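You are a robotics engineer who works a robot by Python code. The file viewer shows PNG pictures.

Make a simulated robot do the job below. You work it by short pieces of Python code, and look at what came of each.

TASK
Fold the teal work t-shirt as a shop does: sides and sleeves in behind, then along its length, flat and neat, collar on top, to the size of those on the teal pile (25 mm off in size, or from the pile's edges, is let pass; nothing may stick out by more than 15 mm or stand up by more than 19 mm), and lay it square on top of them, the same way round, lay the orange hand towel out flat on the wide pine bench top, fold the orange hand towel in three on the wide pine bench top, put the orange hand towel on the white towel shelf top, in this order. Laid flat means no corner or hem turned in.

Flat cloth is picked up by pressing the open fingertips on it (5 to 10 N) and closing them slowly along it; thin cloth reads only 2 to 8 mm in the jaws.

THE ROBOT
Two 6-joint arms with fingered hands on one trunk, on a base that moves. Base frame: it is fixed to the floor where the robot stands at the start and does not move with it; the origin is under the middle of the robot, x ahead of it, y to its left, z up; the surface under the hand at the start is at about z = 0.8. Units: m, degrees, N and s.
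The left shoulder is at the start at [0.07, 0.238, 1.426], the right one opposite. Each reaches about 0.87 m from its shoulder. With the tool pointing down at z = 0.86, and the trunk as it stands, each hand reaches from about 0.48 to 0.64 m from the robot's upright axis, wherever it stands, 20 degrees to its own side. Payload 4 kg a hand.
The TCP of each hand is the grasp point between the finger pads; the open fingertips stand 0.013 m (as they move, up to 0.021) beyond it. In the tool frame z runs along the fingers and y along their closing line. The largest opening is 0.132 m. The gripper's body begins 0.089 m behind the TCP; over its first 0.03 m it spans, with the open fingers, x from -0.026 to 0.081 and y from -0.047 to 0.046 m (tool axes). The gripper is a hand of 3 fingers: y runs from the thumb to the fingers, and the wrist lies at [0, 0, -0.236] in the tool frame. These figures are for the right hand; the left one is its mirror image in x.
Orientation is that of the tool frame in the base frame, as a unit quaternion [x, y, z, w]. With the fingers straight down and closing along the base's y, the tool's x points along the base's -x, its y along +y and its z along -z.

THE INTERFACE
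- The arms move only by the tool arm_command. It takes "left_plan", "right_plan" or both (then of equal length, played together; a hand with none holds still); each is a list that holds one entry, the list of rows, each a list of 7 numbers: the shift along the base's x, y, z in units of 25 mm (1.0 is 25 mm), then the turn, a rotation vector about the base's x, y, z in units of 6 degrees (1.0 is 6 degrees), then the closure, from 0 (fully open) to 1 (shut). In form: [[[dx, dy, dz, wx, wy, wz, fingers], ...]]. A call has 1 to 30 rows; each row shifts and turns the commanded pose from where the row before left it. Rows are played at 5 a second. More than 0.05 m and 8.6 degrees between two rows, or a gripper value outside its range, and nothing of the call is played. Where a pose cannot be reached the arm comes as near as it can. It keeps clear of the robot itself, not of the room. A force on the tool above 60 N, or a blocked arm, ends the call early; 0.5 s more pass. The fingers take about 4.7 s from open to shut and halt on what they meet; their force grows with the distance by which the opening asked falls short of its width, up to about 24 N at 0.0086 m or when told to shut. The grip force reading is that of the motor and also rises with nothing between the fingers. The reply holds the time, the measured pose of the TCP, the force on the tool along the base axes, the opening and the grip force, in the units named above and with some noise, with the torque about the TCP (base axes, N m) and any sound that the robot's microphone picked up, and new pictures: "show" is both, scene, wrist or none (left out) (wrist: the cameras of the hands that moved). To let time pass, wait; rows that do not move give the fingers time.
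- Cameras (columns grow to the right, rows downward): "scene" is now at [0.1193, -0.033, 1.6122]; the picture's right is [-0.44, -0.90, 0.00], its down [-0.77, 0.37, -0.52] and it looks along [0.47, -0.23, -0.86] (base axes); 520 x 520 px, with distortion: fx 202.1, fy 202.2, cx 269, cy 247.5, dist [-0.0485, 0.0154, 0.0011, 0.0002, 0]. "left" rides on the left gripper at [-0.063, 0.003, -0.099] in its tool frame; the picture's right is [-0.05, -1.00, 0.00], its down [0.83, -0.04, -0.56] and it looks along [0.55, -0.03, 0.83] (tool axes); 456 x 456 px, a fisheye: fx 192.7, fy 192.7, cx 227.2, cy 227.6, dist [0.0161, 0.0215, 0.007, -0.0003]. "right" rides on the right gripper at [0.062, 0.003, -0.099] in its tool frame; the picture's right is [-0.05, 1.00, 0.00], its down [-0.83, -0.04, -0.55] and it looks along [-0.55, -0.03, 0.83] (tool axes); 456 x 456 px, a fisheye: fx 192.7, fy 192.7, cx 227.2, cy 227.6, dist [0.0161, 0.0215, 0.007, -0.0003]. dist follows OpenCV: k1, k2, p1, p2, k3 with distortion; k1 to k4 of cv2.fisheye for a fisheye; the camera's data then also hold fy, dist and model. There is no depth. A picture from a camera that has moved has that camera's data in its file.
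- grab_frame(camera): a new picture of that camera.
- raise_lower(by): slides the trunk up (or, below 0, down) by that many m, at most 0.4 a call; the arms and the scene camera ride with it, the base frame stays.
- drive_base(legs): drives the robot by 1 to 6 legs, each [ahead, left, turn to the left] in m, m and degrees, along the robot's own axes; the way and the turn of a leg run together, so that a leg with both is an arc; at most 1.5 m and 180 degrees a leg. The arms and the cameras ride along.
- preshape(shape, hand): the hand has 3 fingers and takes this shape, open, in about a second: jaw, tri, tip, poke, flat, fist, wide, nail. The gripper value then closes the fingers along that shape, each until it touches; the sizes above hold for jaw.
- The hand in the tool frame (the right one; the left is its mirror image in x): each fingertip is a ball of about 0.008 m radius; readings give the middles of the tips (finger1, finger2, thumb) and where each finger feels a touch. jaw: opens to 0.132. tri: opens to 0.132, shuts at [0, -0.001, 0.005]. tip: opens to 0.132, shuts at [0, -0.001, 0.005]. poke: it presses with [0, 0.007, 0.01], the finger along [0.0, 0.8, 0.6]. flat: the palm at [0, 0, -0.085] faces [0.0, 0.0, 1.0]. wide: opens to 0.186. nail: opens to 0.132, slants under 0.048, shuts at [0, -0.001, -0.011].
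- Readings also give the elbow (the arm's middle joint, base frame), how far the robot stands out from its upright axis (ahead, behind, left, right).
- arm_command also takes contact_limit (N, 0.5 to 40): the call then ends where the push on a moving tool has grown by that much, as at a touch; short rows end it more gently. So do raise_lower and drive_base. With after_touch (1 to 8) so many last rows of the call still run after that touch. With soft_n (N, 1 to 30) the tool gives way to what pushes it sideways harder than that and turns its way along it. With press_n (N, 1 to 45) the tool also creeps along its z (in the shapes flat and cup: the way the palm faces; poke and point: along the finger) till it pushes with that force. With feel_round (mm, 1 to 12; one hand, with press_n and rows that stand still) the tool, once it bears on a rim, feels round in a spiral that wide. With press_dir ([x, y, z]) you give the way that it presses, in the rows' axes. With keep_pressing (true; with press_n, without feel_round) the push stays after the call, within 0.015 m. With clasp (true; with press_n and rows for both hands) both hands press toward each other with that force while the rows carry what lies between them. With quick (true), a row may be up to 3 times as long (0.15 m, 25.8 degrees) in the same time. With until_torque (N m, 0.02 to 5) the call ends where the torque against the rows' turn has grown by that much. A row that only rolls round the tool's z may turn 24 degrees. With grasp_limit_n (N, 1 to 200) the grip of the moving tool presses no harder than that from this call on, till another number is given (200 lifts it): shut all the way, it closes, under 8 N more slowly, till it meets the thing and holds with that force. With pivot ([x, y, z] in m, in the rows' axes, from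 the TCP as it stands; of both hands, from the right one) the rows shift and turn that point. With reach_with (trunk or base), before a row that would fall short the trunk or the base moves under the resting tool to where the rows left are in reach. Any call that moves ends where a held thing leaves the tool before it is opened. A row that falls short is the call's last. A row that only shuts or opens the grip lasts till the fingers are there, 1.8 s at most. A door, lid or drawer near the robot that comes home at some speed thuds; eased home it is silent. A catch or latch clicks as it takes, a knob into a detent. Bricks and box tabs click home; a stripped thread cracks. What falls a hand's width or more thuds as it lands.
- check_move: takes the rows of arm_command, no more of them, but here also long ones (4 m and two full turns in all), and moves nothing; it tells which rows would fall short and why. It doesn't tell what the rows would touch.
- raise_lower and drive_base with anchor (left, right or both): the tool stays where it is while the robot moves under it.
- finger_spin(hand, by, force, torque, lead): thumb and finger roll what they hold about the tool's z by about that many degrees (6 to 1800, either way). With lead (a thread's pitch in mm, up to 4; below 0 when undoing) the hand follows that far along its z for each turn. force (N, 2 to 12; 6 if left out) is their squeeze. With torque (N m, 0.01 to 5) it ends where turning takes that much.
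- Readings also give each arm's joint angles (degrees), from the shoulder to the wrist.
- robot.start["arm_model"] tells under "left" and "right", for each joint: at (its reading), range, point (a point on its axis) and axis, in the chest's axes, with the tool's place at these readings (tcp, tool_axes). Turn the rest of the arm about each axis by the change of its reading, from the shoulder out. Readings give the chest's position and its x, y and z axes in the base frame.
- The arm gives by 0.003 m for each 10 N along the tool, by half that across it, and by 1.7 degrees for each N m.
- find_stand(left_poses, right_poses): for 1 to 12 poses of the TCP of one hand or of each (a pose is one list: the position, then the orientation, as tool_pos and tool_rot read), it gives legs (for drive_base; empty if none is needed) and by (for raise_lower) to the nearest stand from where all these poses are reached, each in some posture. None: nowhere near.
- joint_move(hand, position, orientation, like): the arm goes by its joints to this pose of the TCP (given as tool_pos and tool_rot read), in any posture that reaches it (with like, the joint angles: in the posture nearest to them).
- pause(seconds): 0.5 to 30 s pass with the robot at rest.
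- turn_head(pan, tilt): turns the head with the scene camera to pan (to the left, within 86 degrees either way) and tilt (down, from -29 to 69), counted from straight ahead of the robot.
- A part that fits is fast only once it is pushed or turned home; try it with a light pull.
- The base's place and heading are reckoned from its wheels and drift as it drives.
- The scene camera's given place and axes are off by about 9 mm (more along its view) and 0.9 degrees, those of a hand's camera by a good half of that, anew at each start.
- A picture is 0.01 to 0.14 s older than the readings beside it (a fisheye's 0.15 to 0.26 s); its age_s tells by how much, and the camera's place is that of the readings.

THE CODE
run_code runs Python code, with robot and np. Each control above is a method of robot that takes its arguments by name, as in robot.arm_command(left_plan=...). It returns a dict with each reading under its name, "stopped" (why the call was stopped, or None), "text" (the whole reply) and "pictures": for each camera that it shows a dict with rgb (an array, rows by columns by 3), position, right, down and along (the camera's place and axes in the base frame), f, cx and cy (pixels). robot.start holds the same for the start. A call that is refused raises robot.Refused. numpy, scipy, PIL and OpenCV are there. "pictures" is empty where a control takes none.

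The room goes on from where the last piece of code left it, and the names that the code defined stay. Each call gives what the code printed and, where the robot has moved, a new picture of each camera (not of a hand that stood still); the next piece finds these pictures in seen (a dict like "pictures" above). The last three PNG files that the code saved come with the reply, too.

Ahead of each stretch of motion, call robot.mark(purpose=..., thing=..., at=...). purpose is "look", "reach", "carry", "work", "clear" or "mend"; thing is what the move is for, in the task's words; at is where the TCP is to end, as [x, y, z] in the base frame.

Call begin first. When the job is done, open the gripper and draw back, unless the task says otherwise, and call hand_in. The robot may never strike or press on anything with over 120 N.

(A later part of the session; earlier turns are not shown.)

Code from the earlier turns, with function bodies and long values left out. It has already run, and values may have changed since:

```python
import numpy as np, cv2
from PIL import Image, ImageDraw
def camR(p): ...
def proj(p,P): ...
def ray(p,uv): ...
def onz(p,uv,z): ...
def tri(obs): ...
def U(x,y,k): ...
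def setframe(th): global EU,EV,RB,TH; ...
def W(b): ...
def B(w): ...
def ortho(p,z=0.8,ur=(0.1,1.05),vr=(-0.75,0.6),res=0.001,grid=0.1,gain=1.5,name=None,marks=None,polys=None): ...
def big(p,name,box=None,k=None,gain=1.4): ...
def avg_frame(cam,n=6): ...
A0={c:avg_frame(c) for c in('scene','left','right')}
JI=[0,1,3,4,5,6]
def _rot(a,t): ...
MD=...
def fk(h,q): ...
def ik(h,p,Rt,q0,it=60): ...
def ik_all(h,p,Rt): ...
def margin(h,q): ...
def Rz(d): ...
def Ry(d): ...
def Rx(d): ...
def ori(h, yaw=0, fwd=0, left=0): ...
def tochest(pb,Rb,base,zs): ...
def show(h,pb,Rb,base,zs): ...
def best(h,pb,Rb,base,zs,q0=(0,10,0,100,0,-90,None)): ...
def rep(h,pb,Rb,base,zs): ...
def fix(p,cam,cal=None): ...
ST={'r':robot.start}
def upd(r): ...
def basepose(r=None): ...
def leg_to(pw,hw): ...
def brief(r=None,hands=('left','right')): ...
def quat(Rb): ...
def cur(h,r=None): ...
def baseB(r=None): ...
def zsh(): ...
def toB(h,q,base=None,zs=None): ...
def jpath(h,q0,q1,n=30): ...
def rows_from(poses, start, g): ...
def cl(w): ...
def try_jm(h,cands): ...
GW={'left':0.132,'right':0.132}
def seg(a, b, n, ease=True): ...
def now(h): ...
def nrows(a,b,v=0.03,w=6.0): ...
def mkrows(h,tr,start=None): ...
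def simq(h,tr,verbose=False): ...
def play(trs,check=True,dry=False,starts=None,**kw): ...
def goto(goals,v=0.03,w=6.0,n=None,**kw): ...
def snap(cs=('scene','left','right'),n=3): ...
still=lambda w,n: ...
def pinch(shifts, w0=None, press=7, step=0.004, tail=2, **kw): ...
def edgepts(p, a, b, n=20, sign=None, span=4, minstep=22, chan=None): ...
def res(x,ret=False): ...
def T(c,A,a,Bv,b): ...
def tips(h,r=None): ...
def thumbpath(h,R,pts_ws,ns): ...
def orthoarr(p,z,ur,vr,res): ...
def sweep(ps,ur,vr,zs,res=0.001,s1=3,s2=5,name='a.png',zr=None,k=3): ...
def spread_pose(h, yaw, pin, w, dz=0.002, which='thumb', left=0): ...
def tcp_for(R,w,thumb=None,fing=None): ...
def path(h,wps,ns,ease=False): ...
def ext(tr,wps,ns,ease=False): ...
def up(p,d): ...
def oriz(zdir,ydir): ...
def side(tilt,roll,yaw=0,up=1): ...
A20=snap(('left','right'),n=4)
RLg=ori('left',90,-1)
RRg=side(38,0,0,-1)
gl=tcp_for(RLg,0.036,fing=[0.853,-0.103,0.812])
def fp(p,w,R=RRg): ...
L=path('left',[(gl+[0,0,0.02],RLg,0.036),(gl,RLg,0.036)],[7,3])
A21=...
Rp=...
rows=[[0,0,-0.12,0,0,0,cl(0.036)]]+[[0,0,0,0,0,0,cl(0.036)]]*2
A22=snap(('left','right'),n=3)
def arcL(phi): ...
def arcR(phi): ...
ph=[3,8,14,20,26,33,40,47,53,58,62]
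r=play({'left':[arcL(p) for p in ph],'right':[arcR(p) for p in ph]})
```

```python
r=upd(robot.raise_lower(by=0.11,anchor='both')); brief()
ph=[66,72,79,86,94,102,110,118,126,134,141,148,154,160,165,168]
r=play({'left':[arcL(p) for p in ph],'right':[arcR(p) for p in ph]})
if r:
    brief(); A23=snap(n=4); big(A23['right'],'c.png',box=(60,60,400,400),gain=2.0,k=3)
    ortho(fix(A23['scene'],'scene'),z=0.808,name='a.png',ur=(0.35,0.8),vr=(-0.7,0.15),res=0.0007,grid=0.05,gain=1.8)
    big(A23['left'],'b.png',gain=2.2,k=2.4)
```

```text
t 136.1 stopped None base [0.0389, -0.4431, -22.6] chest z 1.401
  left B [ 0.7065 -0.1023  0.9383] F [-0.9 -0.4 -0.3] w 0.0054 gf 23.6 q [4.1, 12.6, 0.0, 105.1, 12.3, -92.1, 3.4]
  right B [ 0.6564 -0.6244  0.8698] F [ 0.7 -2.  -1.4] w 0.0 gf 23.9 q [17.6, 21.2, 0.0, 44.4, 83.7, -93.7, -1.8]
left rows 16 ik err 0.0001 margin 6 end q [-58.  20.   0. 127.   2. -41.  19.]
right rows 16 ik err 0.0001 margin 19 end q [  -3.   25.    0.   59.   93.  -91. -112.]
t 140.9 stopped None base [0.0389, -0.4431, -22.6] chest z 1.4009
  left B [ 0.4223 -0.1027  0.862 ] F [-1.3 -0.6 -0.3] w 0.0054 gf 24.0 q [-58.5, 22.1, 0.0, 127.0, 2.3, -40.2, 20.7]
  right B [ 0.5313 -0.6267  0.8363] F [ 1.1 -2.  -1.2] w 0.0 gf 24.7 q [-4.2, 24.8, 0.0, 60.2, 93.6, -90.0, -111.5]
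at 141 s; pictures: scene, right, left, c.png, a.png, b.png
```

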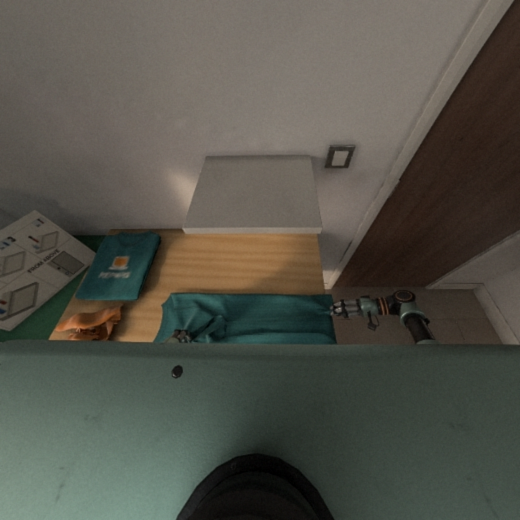

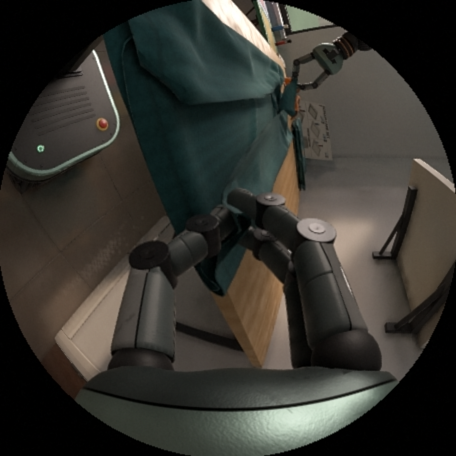

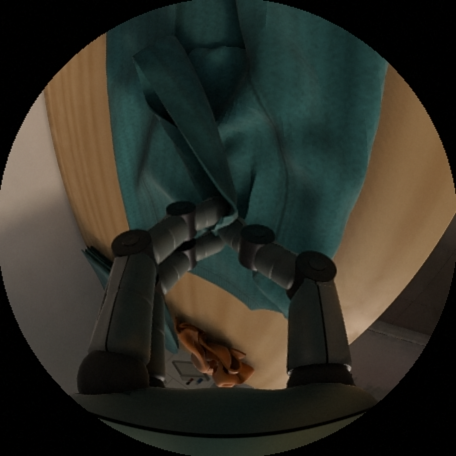

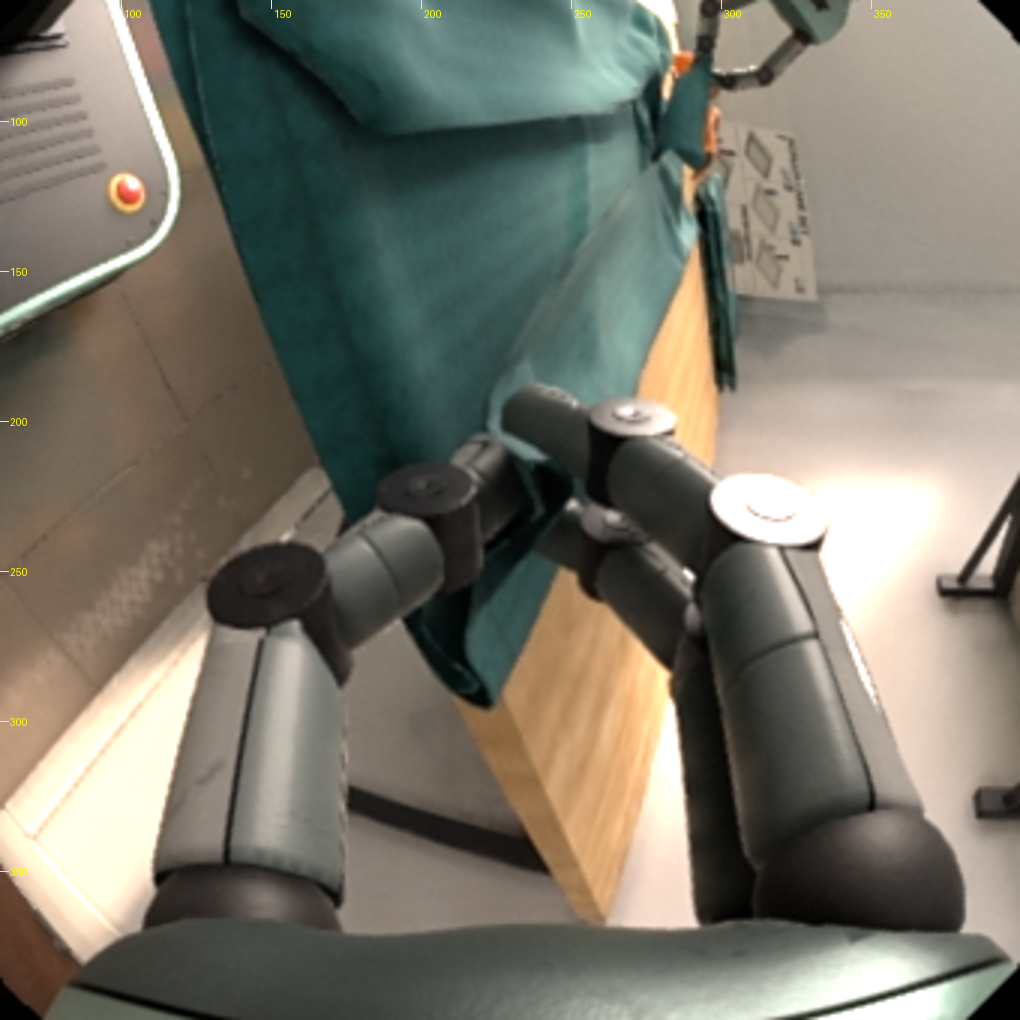

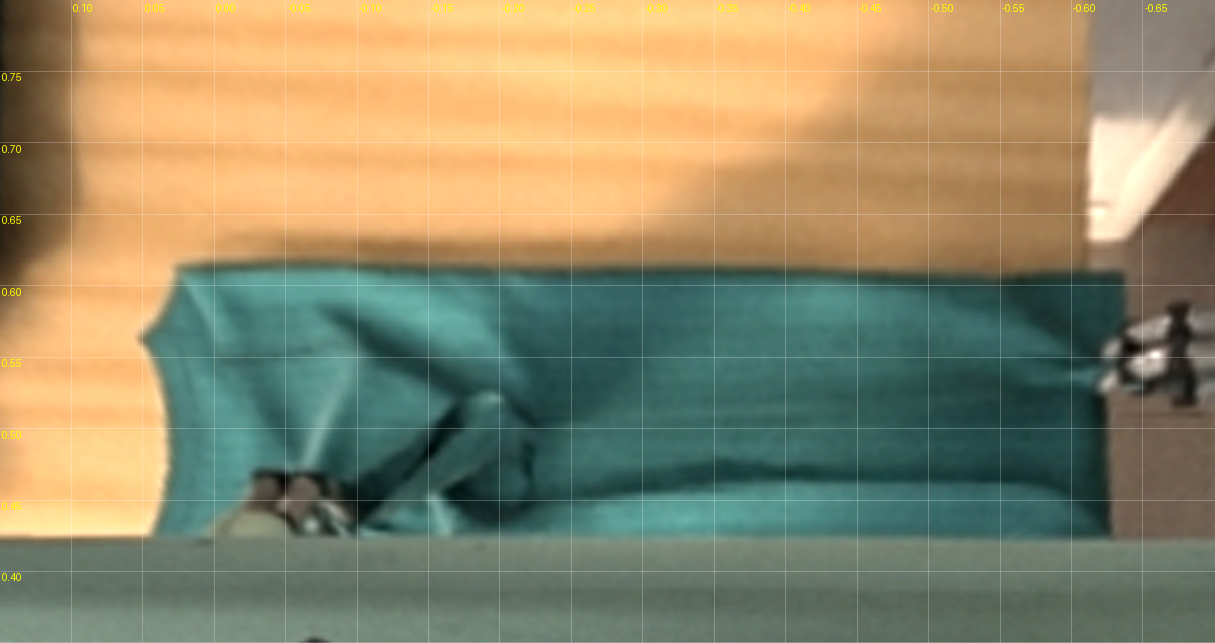

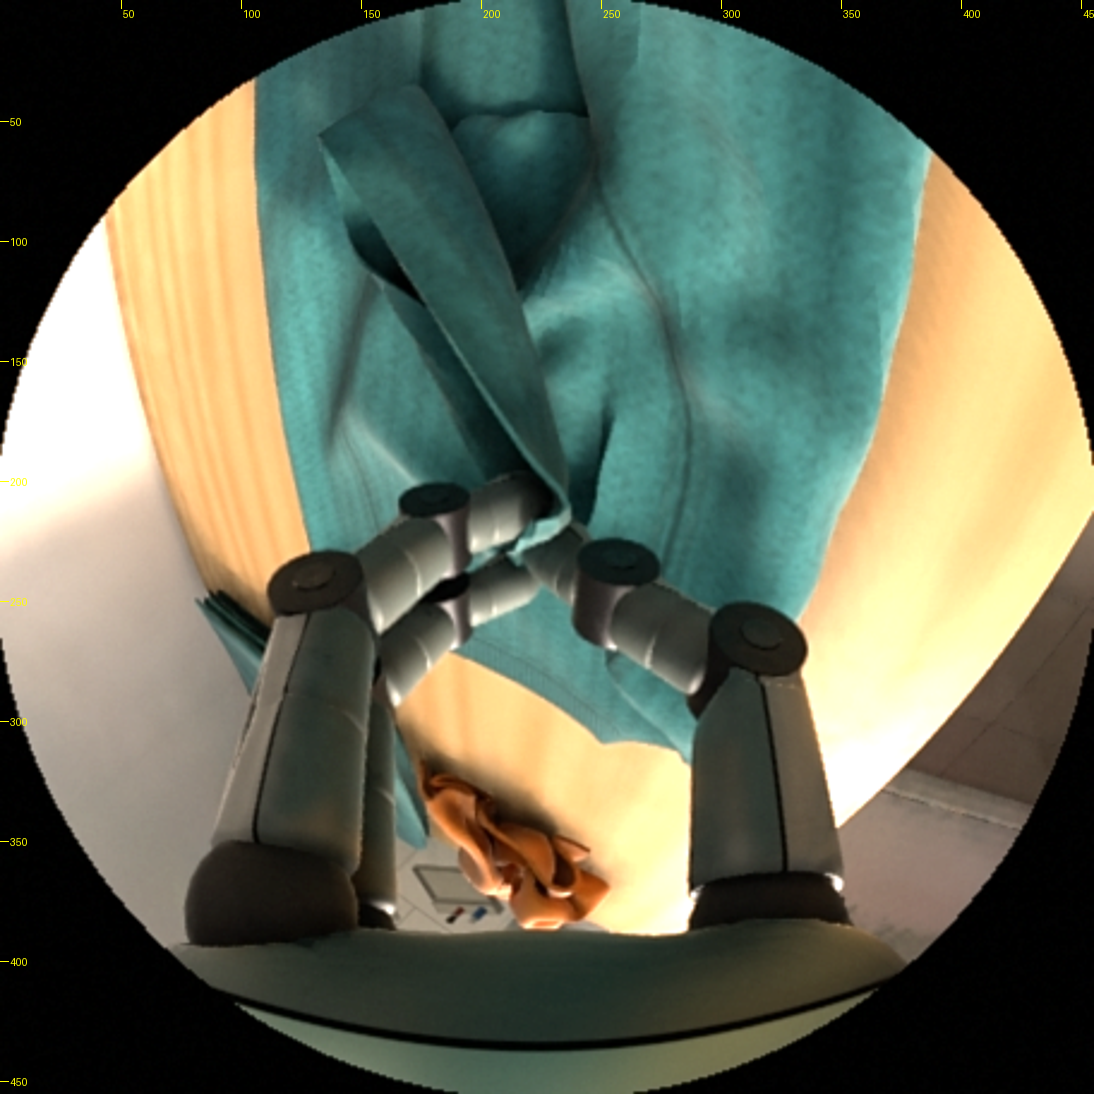

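```python
Re=side(22,-180,0,-1)
th=np.array([0.531,-0.6265,0.8125])
def tp(p,w,R): return (tcp_for(R,max(w,0.002),thumb=p),R,w)
Rp=path('right',[tp(th,0,Re),tp(th,0.02,Re),tp(th+[0,-0.04,0],0.03,Re),tp(th+[0,-0.07,0.03],0.04,Re)],[3,4,3,3])
L=seg(now('left'),([0.41,-0.103,0.85],ori('left',90,30),0),4); L+=[L[-1]]*(len(Rp)-len(L))
robot.mark(purpose='clear',thing='teal work t-shirt',at=W(Rp[-1][0]).tolist())
r=play({'left':L,'right':Rp})
if r:
    brief(); A24=snap(n=4); big(A24['right'],'c.png',box=(60,20,400,360),gain=2.0,k=3)
    ortho(fix(A24['left'],'left'),z=0.812,name='a.png',ur=(0.26,0.68),vr=(-0.35,0.1),res=0.0004,grid=0.02,gain=2)
```

```text
left rows 13 ik err 0.0002 margin 6 end q [-60.  19.   0. 124.   0. -34.  19.]
right rows 13 ik err 0.0001 margin 21 end q [  -4.   33.    0.   59.  100.  -94. -123.]
t 144.2 stopped None base [0.0389, -0.4431, -22.6] chest z 1.4009
  left B [ 0.4097 -0.1036  0.8502] F [-1.3 -0.6 -0.3] w 0.0054 gf 23.9 q [-60.3, 19.8, 0.0, 124.0, -0.1, -33.4, 19.6]
  right B [ 0.5313 -0.6893  0.8709] F [ 0.8 -2.3 -1.4] w 0.0397 gf 0.0 q [-4.9, 33.2, 0.0, 61.3, 100.5, -93.7, -122.9]
at 144 s; pictures: scene, right, left, c.png, a.png
```

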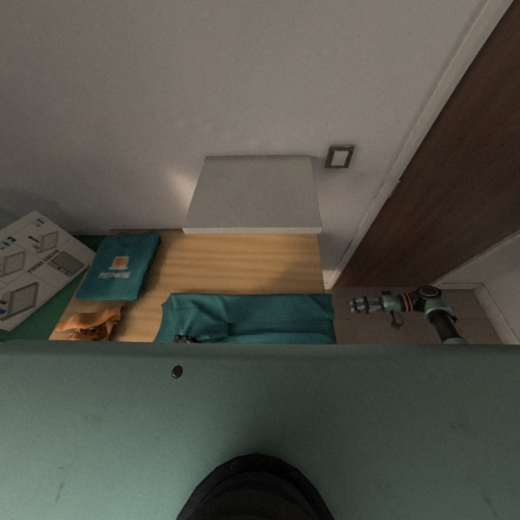

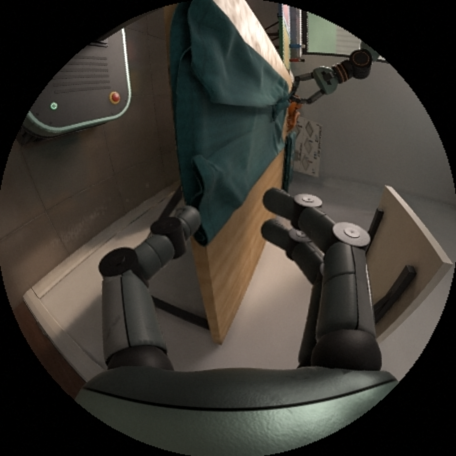

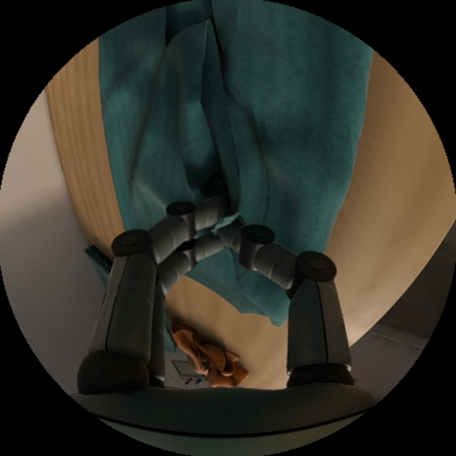

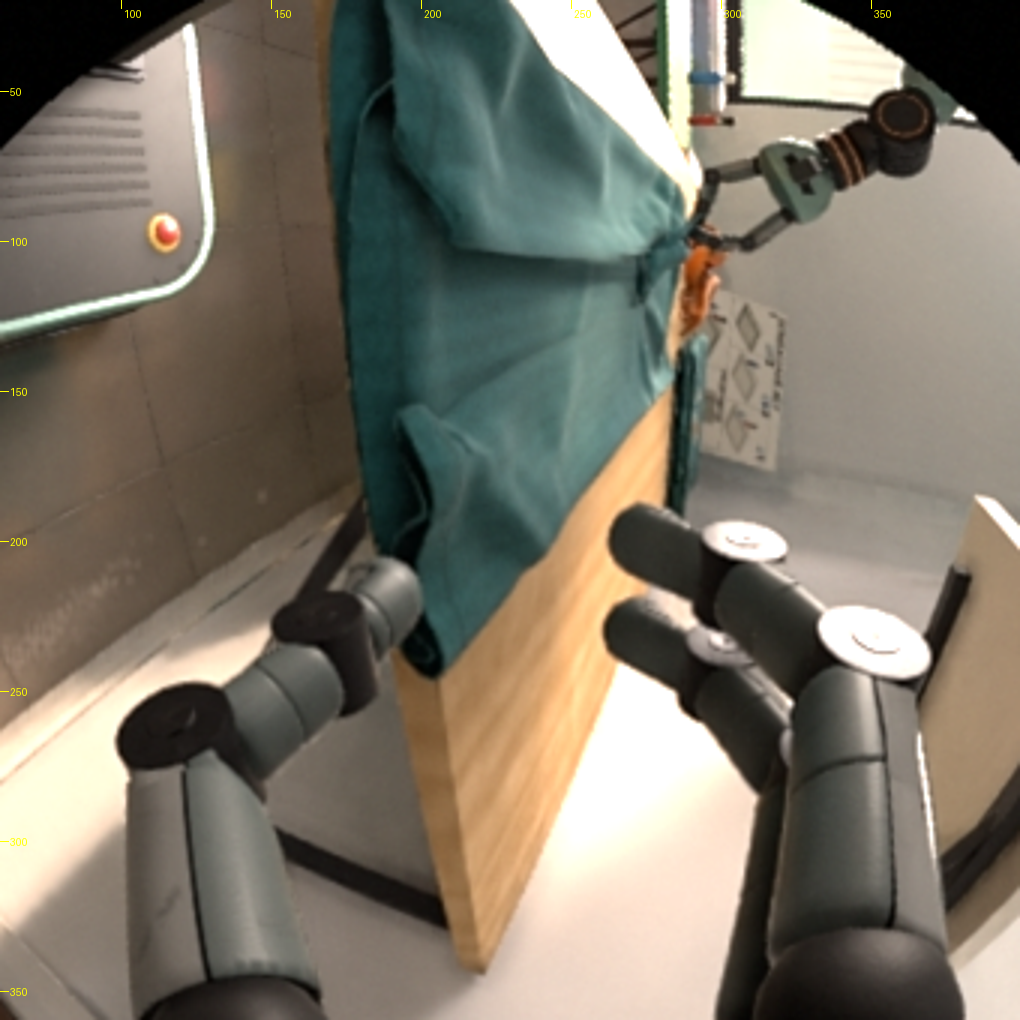

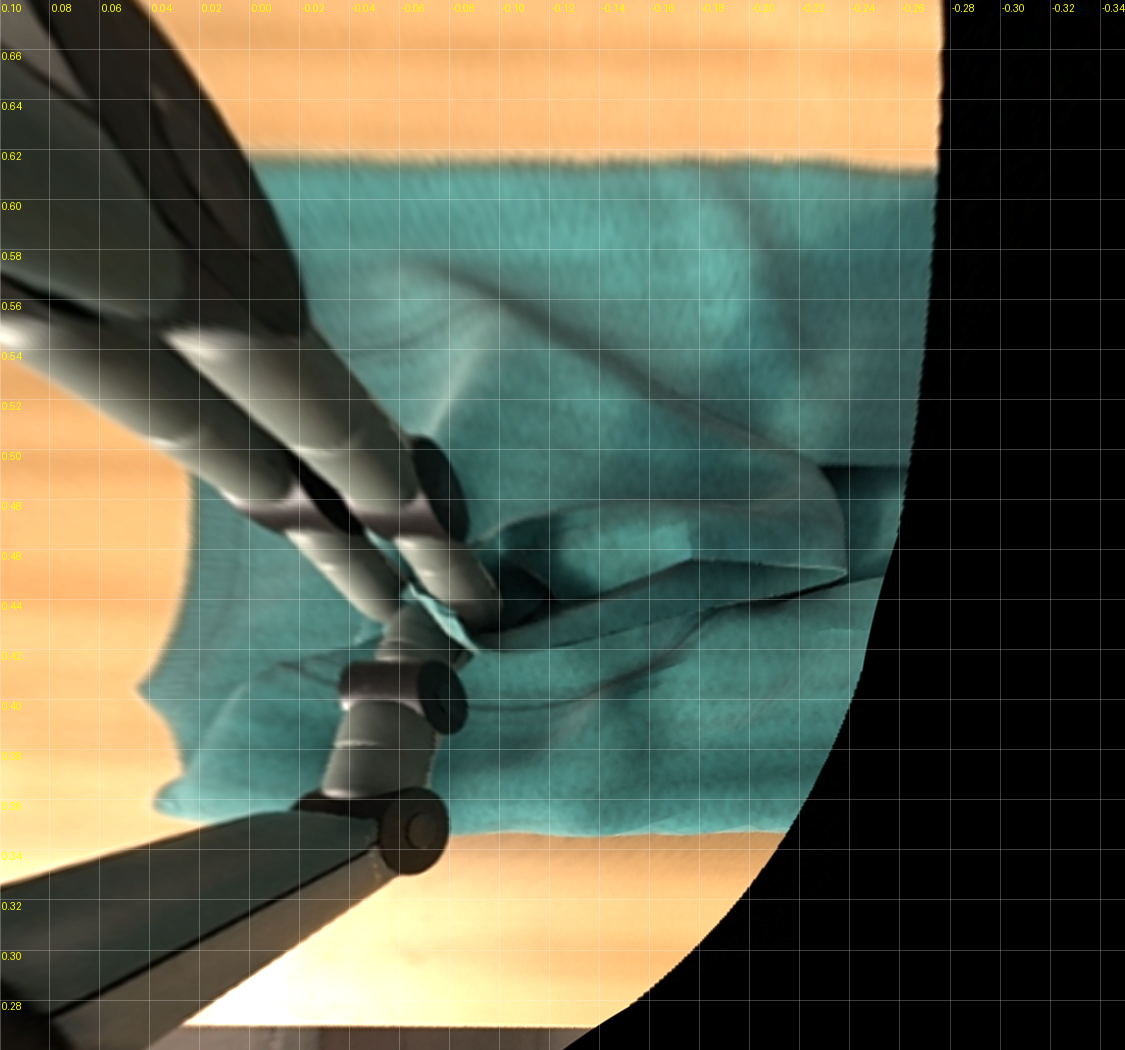

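```python
robot.mark(purpose='clear',thing='teal work t-shirt',at=W([0.42,-0.10,0.91]).tolist())
Rl=ori('left',90,34)
L=path('left',[([0.402,-0.103,0.834],Rl,0),([0.398,-0.103,0.834],Rl,0.024),([0.385,-0.103,0.865],ori('left',90,22),0.03),([0.44,-0.12,0.905],ori('left',90,8),0.03)],[2,4,3,4])
r=play({'left':L})
if r:
    brief(); A25=snap(n=6)
    ortho(fix(A25['left'],'left'),z=0.812,name='a.png',ur=(0.26,0.68),vr=(-0.35,0.1),res=0.0004,grid=0.02,gain=2)
    big(A25['right'],'c.png',box=(200,60,340,200),gain=2.0,k=7)
```

```text
left rows 13 ik err 0.0001 margin 4 end q [-41.  18.   0. 135.  12. -85.  13.]
t 148.0 stopped None base [0.0389, -0.4431, -22.6] chest z 1.4009
  left B [ 0.4406 -0.1191  0.9048] F [-0.3  0.1 -0.1] w 0.0285 gf 0.0 q [-41.8, 20.0, 0.0, 135.7, 12.5, -84.1, 14.4]
  right B [ 0.5317 -0.6891  0.8706] F [ 0.6 -2.6 -1.6] w 0.0397 gf 0.2 q [-4.8, 33.1, 0.0, 61.2, 100.6, -93.8, -123.0]
at 148 s; pictures: scene, left, a.png, c.png
```

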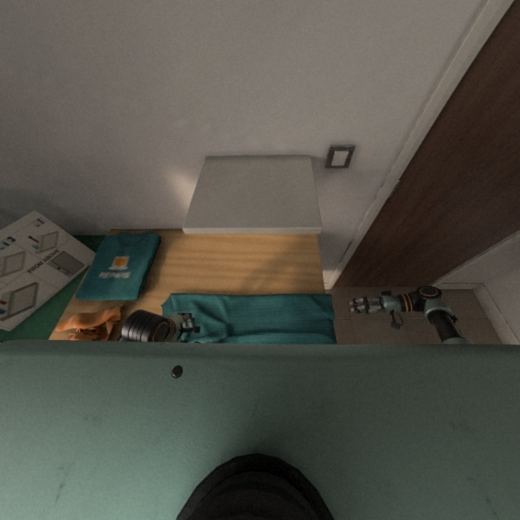

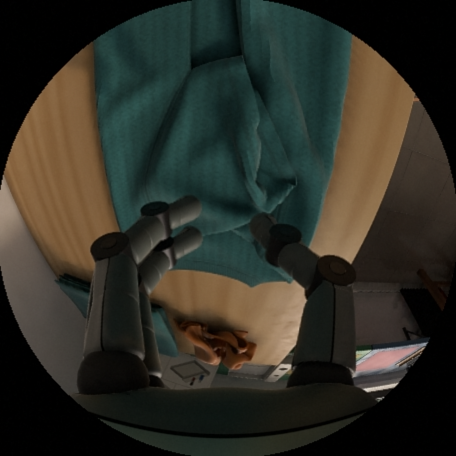

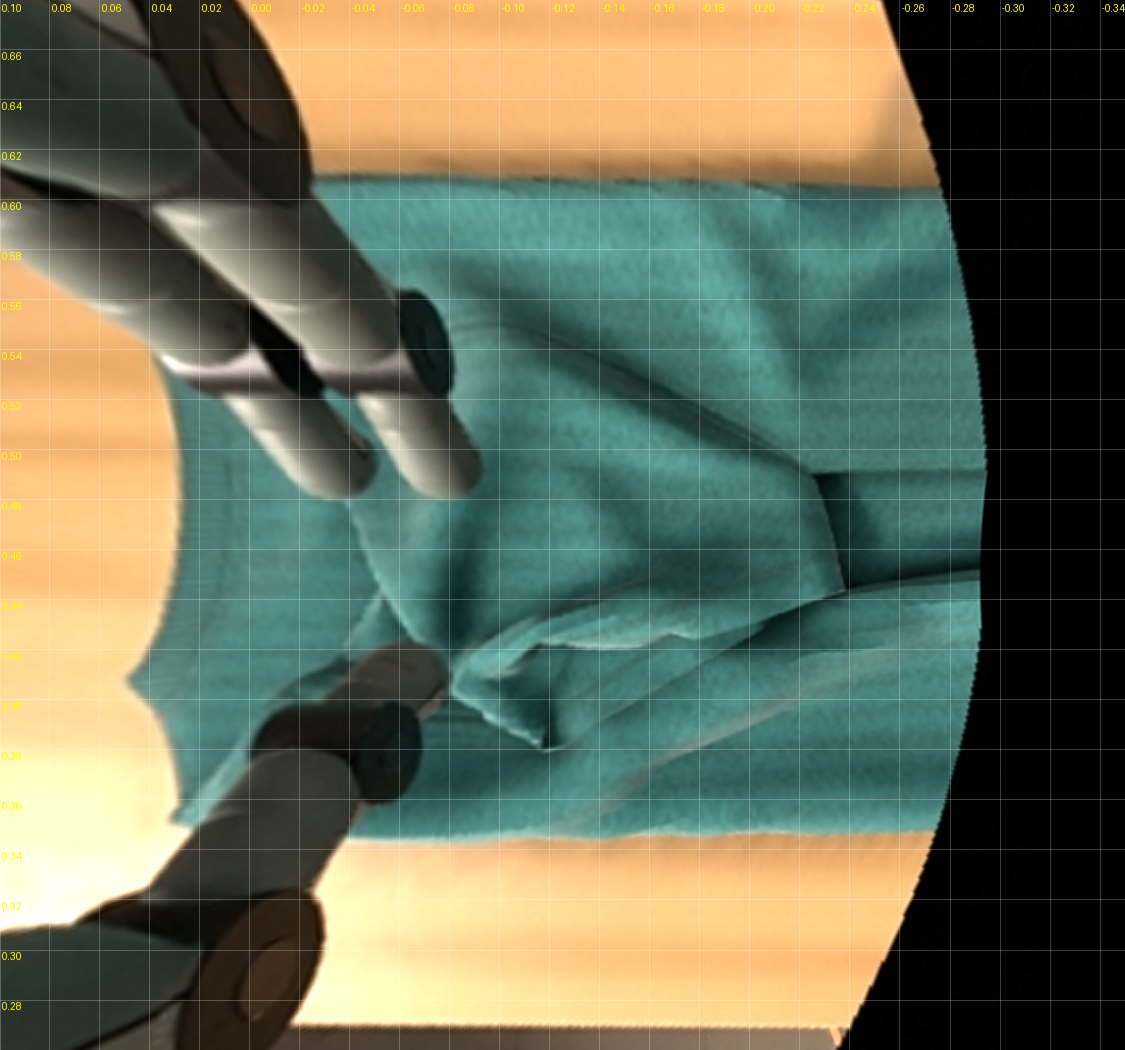

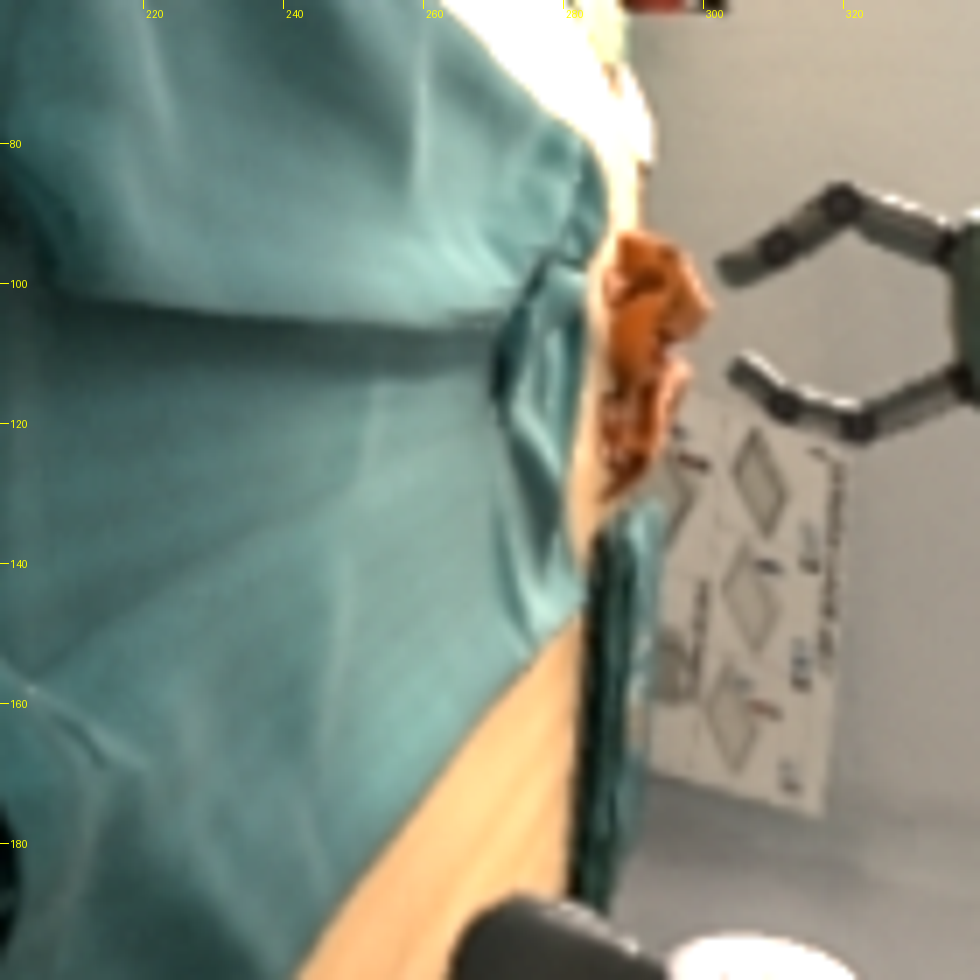

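```python
import re
def chk_q(qs,n=8):
    plans={}
    for h,q1 in qs.items():
        q0=np.array(ST['r'][h+'_joint angles']); q1=np.array(q1,float)
        poses=[toB(h,q0+(q1-q0)*s)[:2] for s in np.linspace(0,1,n+1)[1:]]
        plans[h+'_plan']=[rows_from(poses,cur(h),[cl(GW[h])]*n)]
    c=robot.check_move(**plans); out={}
    for h in qs:
        t=c.get(h+' hand would fall short'); out[h]=t
    return out
def lastshort(t,n=8): return t is not None and str(n) in re.findall(r'\d+',t.split('(')[0])
for q1 in(-20,0,15,30,45,60):
    o=[]
    for q4 in(20,50,80,110):
        lim=None
        for q2 in(-4,-8,-12,-15,-18,-20,-22.5):
            t=chk_q({'right':[q1,q2,0,q4,0,-50,-20]})['right']
            if lastshort(t): break
            lim=q2
        w_=fk('right',[q1,lim if lim is not None else 0,0,q4,0,-50,0])[2][5]
        o.append((q4,lim,np.round(w_,2).tolist()))
    print(q1,o)
```

```text
-20 [(20, None, [-0.04, -0.24, -0.63]), (50, -8, [0.12, -0.16, -0.59]), (80, -8, [0.25, -0.18, -0.49]), (110, -8, [0.3, -0.2, -0.34])]
0 [(20, -8, [0.18, -0.15, -0.62]), (50, -8, [0.32, -0.16, -0.54]), (80, -8, [0.4, -0.18, -0.4]), (110, -8, [0.41, -0.2, -0.24])]
15 [(20, -8, [0.34, -0.15, -0.57]), (50, -8, [0.45, -0.16, -0.46]), (80, -8, [0.5, -0.18, -0.3]), (110, -8, [0.46, -0.2, -0.14])]
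30 [(20, -12, [0.47, -0.11, -0.48]), (50, -12, [0.55, -0.12, -0.34]), (80, -12, [0.56, -0.15, -0.17]), (110, -12, [0.48, -0.19, -0.03])]
45 [(20, -15, [0.57, -0.08, -0.35]), (50, -15, [0.62, -0.1, -0.19]), (80, -15, [0.58, -0.13, -0.04]), (110, -15, [0.47, -0.17, 0.07])]
60 [(20, -20, [0.63, -0.02, -0.2]), (50, -20, [0.64, -0.05, -0.04]), (80, -20, [0.57, -0.1, 0.1]), (110, -20, [0.43, -0.15, 0.18])]
at 148 s; pictures: scene
```

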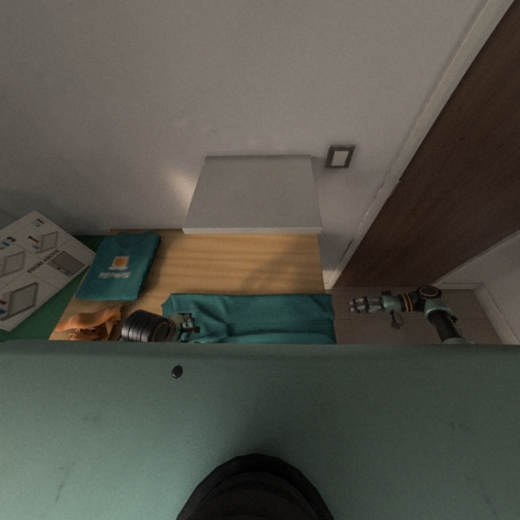

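```python
lib13=r'''
def marg2(h,q):
    m=margin(h,q) if True else 0
    r=MD[h]['rng']
    ms=[q[0]-r[0,0],(q[1]-np.interp(q[0],[15,30,45,60],[-8.5,-12,-15,-20]))*3,r[3,1]-q[3],(q[3]-14),r[4,1]-abs(q[4]),r[5,1]-abs(q[5]),r[6,1]-abs(q[6]),abs(q[5])-5,(75-q[1])]
    return min(ms)
def solve_seq(h,seq,q0=None,rolls=(-120,0,120)):
    # seq: list of (pB,RB,base,zs); returns best margin and the joint path
    bestm,bq=-99,None
    for q in ([np.array(q0,float)] if q0 is not None else [np.array([25,0,0,60,0,-60,r]) for r in rolls]):
        qs=[]; m=99
        for p,R,base,zs in seq:
            pp,RR_=tochest(p,R,base,zs); q,e=ik(h,pp,RR_,q,it=40); qs.append(q)
            m=min(m,marg2(h,q) if e<1e-3 else -10-e*1000)
            if m<-40: break
        if m>bestm: bestm,bq=m,qs
    return bestm,bq
def column_clear(base):
    c=np.array([[x,y,0] for x in(-0.17,-0.02) for y in(-0.1,0.1)])@Rz(base[2]).T+[base[0],base[1],0]
    return 0.256-c[:,0].max(),0.49-c[:,1].max()
'''
open('lib13.py','w').write(lib13); exec(lib13)
def hemR(yaw,rho,t=40,upp=-1): return Rx(-rho)@side(t,0,yaw,upp)
un,uf=0.385,0.56
import itertools,time
t0=time.time(); out=[]
for psi,zs,yn,yf in itertools.product((45,55,65),(1.22,1.3),(30,45),(-5,10)):
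  for dist in(0.56,0.62,0.68):
    for lat in(-0.04,0.0,0.04,0.08):
        f=np.array([np.cos(np.radians(psi)),np.sin(np.radians(psi))]); l=np.array([-f[1],f[0]])
        b0=np.array([0.4725,-0.622])-f*dist+l*lat; base=(b0[0],b0[1],psi)
        ms=[]
        for h,u,yw in(('left',un,yn),('right',uf,yf)):
            seq=[([u,-0.622,0.808],hemR(yw,0),base,zs),([u,-0.63,0.97],hemR(yw,40),base,zs),([u,-0.62,0.84],hemR(yw,52),base,zs)]
            ms.append(solve_seq(h,seq,rolls=(120,))[0])
            if ms[-1]<-5: break
        out.append((min(ms),psi,zs,yn,yf,dist,lat,np.round(base,3).tolist(),np.round(ms).tolist(),round(column_clear(base)[0],3)))
out.sort(key=lambda a:-a[0])
for o in out[:20]: print(o)
print(time.time()-t0)
```

```text
(np.float64(-40.44377095965487), 45, 1.3, 45, -5, 0.62, -0.04, [0.062, -1.089, 45.0], [-40.0], np.float64(0.137))
(np.float64(-40.44377095965487), 45, 1.3, 45, 10, 0.62, -0.04, [0.062, -1.089, 45.0], [-40.0], np.float64(0.137))
(np.float64(-40.83788454949587), 65, 1.22, 45, -5, 0.68, 0.04, [0.149, -1.221, 65.0], [-41.0], np.float64(0.025))
(np.float64(-40.83788454949587), 65, 1.22, 45, 10, 0.68, 0.04, [0.149, -1.221, 65.0], [-41.0], np.float64(0.025))
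(np.float64(-41.77319990308955), 65, 1.22, 30, -5, 0.62, -0.04, [0.247, -1.201, 65.0], [-42.0], np.float64(-0.073))
(np.float64(-41.77319990308955), 65, 1.22, 30, 10, 0.62, -0.04, [0.247, -1.201, 65.0], [-42.0], np.float64(-0.073))
(np.float64(-42.176914995416624), 65, 1.3, 45, -5, 0.68, 0.08, [0.113, -1.204, 65.0], [-42.0], np.float64(0.061))
(np.float64(-42.176914995416624), 65, 1.3, 45, 10, 0.68, 0.08, [0.113, -1.204, 65.0], [-42.0], np.float64(0.061))
(np.float64(-43.197617489692234), 55, 1.22, 45, -5, 0.56, -0.04, [0.184, -1.104, 55.0], [-43.0], np.float64(0.001))
(np.float64(-43.197617489692234), 55, 1.22, 45, 10, 0.56, -0.04, [0.184, -1.104, 55.0], [-43.0], np.float64(0.001))
(np.float64(-43.5), 55, 1.3, 45, -5, 0.62, 0.0, [0.117, -1.13, 55.0], [-44.0], np.float64(0.069))
(np.float64(-43.5), 55, 1.3, 45, 10, 0.62, 0.0, [0.117, -1.13, 55.0], [-44.0], np.float64(0.069))
(np.float64(-43.52894202720617), 65, 1.3, 30, -5, 0.68, 0.0, [0.185, -1.238, 65.0], [-44.0], np.float64(-0.011))
(np.float64(-43.52894202720617), 65, 1.3, 30, 10, 0.68, 0.0, [0.185, -1.238, 65.0], [-44.0], np.float64(-0.011))
(np.float64(-44.025879535956456), 45, 1.22, 45, -5, 0.68, -0.04, [0.02, -1.131, 45.0], [-44.0], np.float64(0.179))
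(np.float64(-44.025879535956456), 45, 1.22, 45, 10, 0.68, -0.04, [0.02, -1.131, 45.0], [-44.0], np.float64(0.179))
(np.float64(-44.09526122951434), 65, 1.3, 45, -5, 0.56, 0.04, [0.2, -1.113, 65.0], [-44.0], np.float64(-0.026))
(np.float64(-44.09526122951434), 65, 1.3, 45, 10, 0.56, 0.04, [0.2, -1.113, 65.0], [-44.0], np.float64(-0.026))
(np.float64(-48.01757382419687), 55, 1.3, 45, -5, 0.56, 0.0, [0.151, -1.081, 55.0], [-48.0], np.float64(0.034))
(np.float64(-48.01757382419687), 55, 1.3, 45, 10, 0.56, 0.0, [0.151, -1.081, 55.0], [-48.0], np.float64(0.034))
3.3661046028137207
at 148 s; pictures: none, as the robot has not moved
```

```python
t0=time.time(); out=[]
def handbest(h,u,yws,base,zs,ts=(40,)):
    bb=(-99,)
    for yw in yws:
      for t in ts:
        for upp in(-1,1):
            seq=[([u,-0.622,0.808],hemR(yw,0,t,upp),base,zs),([u,-0.63,0.97],hemR(yw,50,t,upp),base,zs),([u,-0.62,0.84],hemR(yw,60,t,upp),base,zs)]
            m,qs=solve_seq(h,seq,rolls=(-90,90))
            if m>bb[0]: bb=(round(m),yw,t,upp,np.round(qs[0][JI]).tolist(),np.round(qs[-1][JI]).tolist())
    return bb
for psi,zs in itertools.product((40,50,60),(1.25,)):
  for dist in(0.54,0.60,0.66):
    for lat in(-0.06,-0.02,0.02):
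        f=np.array([np.cos(np.radians(psi)),np.sin(np.radians(psi))]); l=np.array([-f[1],f[0]])
        b0=np.array([0.4725,-0.622])-f*dist+l*lat; base=(b0[0],b0[1],psi)
        a=handbest('left',un,(60,75),base,zs,(25,40)); b=handbest('right',uf,(-10,5),base,zs)
        out.append((min(a[0],b[0]),psi,zs,dist,lat,np.round(base,3).tolist(),round(column_clear(base)[0],3),a,b))
out.sort(key=lambda a:-a[0])
for o in out[:10]: print(o)
print(time.time()-t0)
```

```text
(-26, 60, 1.25, 0.6, 0.02, [0.155, -1.132, 60.0], np.float64(0.024), (10, 75, 25, 1, [-2.0, -5.0, 93.0, 51.0, -51.0, -66.0], [17.0, 4.0, 76.0, 68.0, -79.0, -15.0]), (-26, 5, 40, 1, [12.0, -10.0, 85.0, 14.0, -52.0, -31.0], [61.0, -16.0, 24.0, -14.0, -94.0, -12.0]))
(-30, 50, 1.25, 0.54, -0.06, [0.171, -1.074, 50.0], np.float64(0.021), (22, 75, 25, 1, [-19.0, 3.0, 109.0, 53.0, -41.0, -58.0], [-3.0, 16.0, 98.0, 78.0, -68.0, -7.0]), (-30, -10, 40, 1, [12.0, -14.0, 84.0, 26.0, -65.0, -56.0], [62.0, -21.0, 21.0, -6.0, -96.0, -25.0]))
(-31, 40, 1.25, 0.54, -0.02, [0.072, -0.984, 40.0], np.float64(0.135), (-19, 75, 40, 1, [-20.0, -23.0, 116.0, 10.0, -55.0, -45.0], [-1.0, 7.0, 101.0, 64.0, -78.0, 3.0]), (-31, -10, 40, -1, [19.0, -6.0, 77.0, 38.0, -70.0, 116.0], [61.0, -19.0, 23.0, -8.0, -97.0, 143.0]))
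(-37, 40, 1.25, 0.54, 0.02, [0.046, -0.954, 40.0], np.float64(0.161), (-37, 75, 25, 1, [-26.0, -23.0, 109.0, 34.0, -36.0, -68.0], [-11.0, -5.0, 108.0, 54.0, -64.0, -2.0]), (-27, 5, 40, -1, [12.0, -5.0, 86.0, 32.0, -63.0, 129.0], [51.0, -21.0, 40.0, -22.0, -99.0, 148.0]))
(-38, 50, 1.25, 0.6, 0.02, [0.072, -1.069, 50.0], np.float64(0.121), (-13, 75, 25, 1, [-8.0, -13.0, 99.0, 39.0, -44.0, -61.0], [8.0, 1.0, 88.0, 63.0, -71.0, -7.0]), (-38, 5, 40, -1, [17.0, -6.0, 79.0, 25.0, -56.0, 138.0], [71.0, -16.0, 5.0, -13.0, -84.0, 162.0]))
(-41, 50, 1.25, 0.54, 0.02, [0.11, -1.023, 50.0], np.float64(0.082), (-21, 75, 25, 1, [-19.0, -16.0, 108.0, 41.0, -44.0, -66.0], [-3.0, 1.0, 100.0, 62.0, -71.0, -6.0]), (-41, 5, 40, 1, [6.0, -8.0, 93.0, 23.0, -59.0, -42.0], [45.0, -22.0, 76.0, -22.0, -115.0, -33.0]))
(-41, 60, 1.25, 0.6, -0.02, [0.19, -1.152, 60.0], np.float64(-0.01), (29, 75, 25, 1, [-2.0, 2.0, 93.0, 57.0, -51.0, -65.0], [17.0, 9.0, 75.0, 73.0, -80.0, -16.0]), (-41, 5, 40, 1, [12.0, -16.0, 83.0, 7.0, -51.0, -30.0], [70.0, -18.0, 6.0, -12.0, -86.0, -6.0]))
(-43, 40, 1.25, 0.54, -0.06, [0.097, -1.015, 40.0], np.float64(0.11), (2, 75, 25, 1, [-24.0, -8.0, 112.0, 40.0, -35.0, -54.0], [-11.0, 13.0, 107.0, 70.0, -59.0, 0.0]), (-43, -10, 40, 1, [19.0, -11.0, 75.0, 33.0, -69.0, -64.0], [71.0, -22.0, 4.0, -5.0, -88.0, -32.0]))
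(-45, 40, 1.25, 0.6, 0.02, [0.0, -0.992, 40.0], np.float64(0.207), (-42, 75, 25, -1, [-14.0, -23.0, 101.0, 28.0, -35.0, 122.0], [-14.0, -23.0, 101.0, 28.0, -35.0, 122.0]), (-45, 5, 40, 1, [23.0, -4.0, 70.0, 34.0, -59.0, -53.0], [73.0, -17.0, 2.0, -13.0, -81.0, -26.0]))
(-46, 50, 1.25, 0.66, 0.02, [0.033, -1.115, 50.0], np.float64(0.159), (-7, 75, 25, 1, [3.0, -11.0, 87.0, 40.0, -42.0, -58.0], [19.0, 1.0, 73.0, 64.0, -69.0, -11.0]), (-46, -10, 40, -1, [38.0, -1.0, 48.0, 43.0, -57.0, 115.0], [84.0, -10.0, 3.0, 5.0, -90.0, 145.0]))
6.966249465942383
at 148 s; pictures: none, as the robot has not moved
```

```python
def nearR(yaw,t,rho,upp=1):
    return side(t,0,yaw,upp)@Rz(-rho)
out=[]
for psi,zs in itertools.product((50,57,64),(1.2,1.27)):
  for dist in(0.48,0.52,0.56):
    for lat in(0.02,0.05,0.08,0.11):
        f=np.array([np.cos(np.radians(psi)),np.sin(np.radians(psi))]); l=np.array([-f[1],f[0]])
        b0=np.array([0.4725,-0.622])-f*dist+l*lat; base=(b0[0],b0[1],psi)
        if column_clear(base)[0]<0.02: continue
        bb=(-99,)
        for yw,t in((75,30),(85,30),(90,20)):
            seq=[([0.375,-0.625,0.808],nearR(yw,t,0),base,zs),([0.375,-0.63,0.97],nearR(90,t,70),base,zs),([0.375,-0.62,0.86],nearR(90,t,140),base,zs)]
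            m,qs=solve_seq('left',seq,rolls=(-90,90))
            if m>bb[0]: bb=(round(m),yw,t,np.round(qs[0][JI]).tolist(),np.round(qs[-1][JI]).tolist())
        cc=(-99,)
        for yw in(-5,):
          for upp in(1,-1):
            seq=[([uf,-0.622,0.808],hemR(yw,0,40,upp),base,zs),([uf,-0.63,0.97],hemR(yw,40,40,upp),base,zs),([uf,-0.62,0.84],hemR(yw,50,40,upp),base,zs)]
            m,qs=solve_seq('right',seq,rolls=(-90,90))
            if m>cc[0]: cc=(round(m),yw,upp,np.round(qs[0][JI]).tolist(),np.round(qs[-1][JI]).tolist())
        out.append((min(bb[0],cc[0]),psi,zs,dist,lat,np.round(base,3).tolist(),round(float(column_clear(base)[0]),3),bb,cc))
out.sort(key=lambda a:-a[0])
for o in out[:10]: print(o)
```

```text
(0, 50, 1.27, 0.56, 0.02, [0.097, -1.038, 50.0], 0.095, (7, 90, 20, [-10.0, -3.0, 94.0, 66.0, -51.0, -81.0], [-11.0, -3.0, 104.0, 60.0, -55.0, 70.0]), (0, -5, -1, [13.0, -3.0, 81.0, 35.0, -60.0, 126.0], [47.0, -14.0, 46.0, -6.0, -96.0, 147.0]))
(-13, 57, 1.27, 0.56, 0.02, [0.151, -1.081, 57.0], 0.032, (26, 90, 20, [-5.0, 1.0, 89.0, 71.0, -57.0, -83.0], [-5.0, 2.0, 99.0, 66.0, -61.0, 67.0]), (-13, -5, 1, [9.0, -5.0, 86.0, 29.0, -57.0, -46.0], [44.0, -14.0, 52.0, -7.0, -98.0, -27.0]))
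(-21, 57, 1.27, 0.56, 0.05, [0.126, -1.064, 57.0], 0.057, (5, 90, 20, [-5.0, -3.0, 89.0, 66.0, -57.0, -84.0], [-5.0, -4.0, 99.0, 61.0, -61.0, 66.0]), (-21, -5, -1, [9.0, -0.0, 87.0, 34.0, -57.0, 133.0], [43.0, -11.0, 55.0, -5.0, -100.0, 151.0]))
(-22, 50, 1.27, 0.56, 0.05, [0.074, -1.019, 50.0], 0.118, (-22, 90, 20, [-10.0, -8.0, 94.0, 61.0, -51.0, -82.0], [-11.0, -9.0, 104.0, 55.0, -56.0, 68.0]), (-15, -5, -1, [13.0, 1.0, 81.0, 40.0, -61.0, 126.0], [46.0, -12.0, 49.0, -5.0, -98.0, 145.0]))
(-26, 57, 1.27, 0.56, 0.08, [0.1, -1.048, 57.0], 0.083, (-21, 90, 20, [-5.0, -8.0, 88.0, 62.0, -57.0, -84.0], [-5.0, -9.0, 98.0, 56.0, -62.0, 65.0]), (-26, -5, 1, [9.0, 4.0, 86.0, 39.0, -57.0, -47.0], [42.0, -8.0, 57.0, -3.0, -101.0, -31.0]))
(-27, 50, 1.27, 0.56, 0.08, [0.051, -1.0, 50.0], 0.141, (-27, 90, 20, [-10.0, -13.0, 93.0, 57.0, -51.0, -83.0], [-11.0, -15.0, 103.0, 50.0, -57.0, 66.0]), (-20, -5, 1, [13.0, 5.0, 81.0, 44.0, -61.0, -55.0], [45.0, -9.0, 52.0, -3.0, -99.0, -37.0]))
(-29, 57, 1.27, 0.56, 0.11, [0.075, -1.032, 57.0], 0.108, (-19, 90, 20, [-4.0, -13.0, 87.0, 58.0, -56.0, -85.0], [-5.0, -15.0, 97.0, 51.0, -62.0, 64.0]), (-29, -5, 1, [9.0, 9.0, 86.0, 43.0, -57.0, -48.0], [42.0, -5.0, 58.0, -0.0, -102.0, -33.0]))
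(-35, 64, 1.27, 0.56, 0.11, [0.128, -1.077, 64.0], 0.047, (-21, 90, 20, [2.0, -9.0, 82.0, 62.0, -62.0, -87.0], [1.0, -10.0, 91.0, 57.0, -67.0, 62.0]), (-35, -5, -1, [5.0, 7.0, 91.0, 37.0, -54.0, 141.0], [39.0, -4.0, 63.0, 0.0, -103.0, 153.0]))
(-38, 50, 1.27, 0.52, 0.02, [0.123, -1.007, 50.0], 0.069, (3, 90, 20, [-17.0, -3.0, 100.0, 67.0, -51.0, -82.0], [-18.0, -3.0, 110.0, 60.0, -55.0, 68.0]), (-38, -5, 1, [6.0, -4.0, 90.0, 34.0, -62.0, -53.0], [37.0, -17.0, 63.0, -10.0, -103.0, -35.0]))
(-47, 50, 1.27, 0.52, 0.05, [0.1, -0.988, 50.0], 0.092, (-32, 90, 20, [-17.0, -9.0, 100.0, 62.0, -51.0, -83.0], [-18.0, -10.0, 110.0, 55.0, -57.0, 66.0]), (-47, -5, 1, [6.0, 1.0, 90.0, 39.0, -62.0, -53.0], [37.0, -13.0, 90.0, -2.0, -115.0, -37.0]))
at 148 s; pictures: none, as the robot has not moved
```

```python
from scipy.optimize import minimize
def T2seq(base,zs,yn=88,tn=25):
    Ls=[([0.375,-0.625,0.808],nearR(yn,tn,0)),([0.375,-0.62,0.90],nearR(90,tn,40)),([0.375,-0.60,0.96],nearR(90,tn,80)),([0.375,-0.58,0.86],nearR(90,tn,150))]
    Rs=[([0.555,-0.622,0.808],hemR(-5,0,40,1)),([0.555,-0.62,0.90],hemR(-5,12,40,1)),([0.555,-0.60,0.96],hemR(-5,30,40,1)),([0.555,-0.58,0.84],hemR(-5,48,40,1))]
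    return [(p,R,base,zs) for p,R in Ls],[(p,R,base,zs) for p,R in Rs]
def obj(x,v=False):
    base=(x[0],x[1],x[2]*100); a,b=T2seq(base,x[3])
    ma,qa=solve_seq('left',a,q0=[-5,0,0,90,66,-55,-82]); mb,qb=solve_seq('right',b,q0=[12,0,0,82,35,-60,-53])
    if v: print(np.round(qa),np.round(qb),ma,mb,column_clear(base))
    return -min(ma,mb,column_clear(base)[0]*400)
for x0 in([0.09,-1.07,0.5,1.30],[0.12,-1.12,0.57,1.33]):
    s=minimize(obj,x0,method='Nelder-Mead',options=dict(initial_simplex=np.array([x0]+[np.array(x0)+np.eye(4)[i]*0.03 for i in range(4)]),maxfev=250,xatol=0.002,fatol=0.2)); print(s.x,s.fun); obj(s.x,True)
```

```text
[ 0.104  -1.0691  0.5454  1.2511] -8.706744724062595
[[ -5.  -6.   0.  96.  53. -58. -71.]
 [ -2.  -6.   0. 109.  48. -70. -18.]
 [  5.  -3.   0. 114.  47. -76.  31.]
 [  3.  -0.   0.  97.  55. -64.  87.]] [[  13.   -2.    0.   84.   33.  -61.  -47.]
 [  24.   -6.    0.   93.   19.  -87.  -35.]
 [  43.  -12.    0.   78.    5. -106.  -31.]
 [  62.  -13.    0.   23.   -2.  -85.  -27.]] 8.706744724062595 8.872651127822024 (np.float64(0.08219049001806678), np.float64(1.517419982352215))
[ 0.1371 -1.0956  0.6033  1.2827] -11.859860963103074
[[  1.  -4.   0.  84.  59. -59. -80.]
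 [  2.  -4.   0. 100.  53. -70. -26.]
 [  7.  -3.   0. 105.  52. -76.  23.]
 [  8.  -1.   0.  86.  60. -65.  77.]] [[  10.   -1.    0.   83.   32.  -53.  -45.]
 [  19.   -4.    0.   94.   17.  -81.  -32.]
 [  38.  -10.    0.   81.    4. -103.  -27.]
 [  57.  -10.    0.   26.   -1.  -83.  -24.]] 12.068911982862907 11.859860963103074 (np.float64(0.04194672746041622), np.float64(1.5534434723260433))
at 148 s; pictures: none, as the robot has not moved
```

```python
def ortho_robot(p,base_w,z,name,gain=3.5):
    xs=np.arange(0.35,-0.4,-0.001); ys=np.arange(0.35,-0.35,-0.001); Y,X=np.meshgrid(ys,xs)
    P=np.stack([X,Y,np.full_like(X,z)],-1)@Rz(base_w[2]).T+[base_w[0],base_w[1],0]
    uv=proj(p,P).astype(np.float32); im=np.clip(cv2.remap(p['rgb'],uv[...,0],uv[...,1],cv2.INTER_CUBIC)*float(gain),0,255).astype(np.uint8)
    I=Image.fromarray(im); d=ImageDraw.Draw(I,'RGBA')
    for t in np.arange(-0.3,0.31,0.1):
        d.line([(0,(0.35-t)*1000),(700,(0.35-t)*1000)],fill=(255,255,0,90)); d.line([((0.35-t)*1000,0),((0.35-t)*1000,750)],fill=(255,255,0,90)); d.text((2,(0.35-t)*1000),f'{t:.1f}',fill=(255,255,0)); d.text(((0.35-t)*1000,2),f'{t:.1f}',fill=(255,255,0))
    return I
ims=[ortho_robot(fix(A0['left'],'left'),(0,0,-0.2),0.8,''),ortho_robot(fix(A0['right'],'right'),(0,0,-0.2),0.8,'')]
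I=Image.new('RGB',(1400,750)); I.paste(ims[0],(0,0)); I.paste(ims[1],(700,0)); I.save('a.png')
big(A21['right'],'b.png',gain=2.5,k=2.4)
```

```text
at 148 s; pictures: a.png, b.png
```

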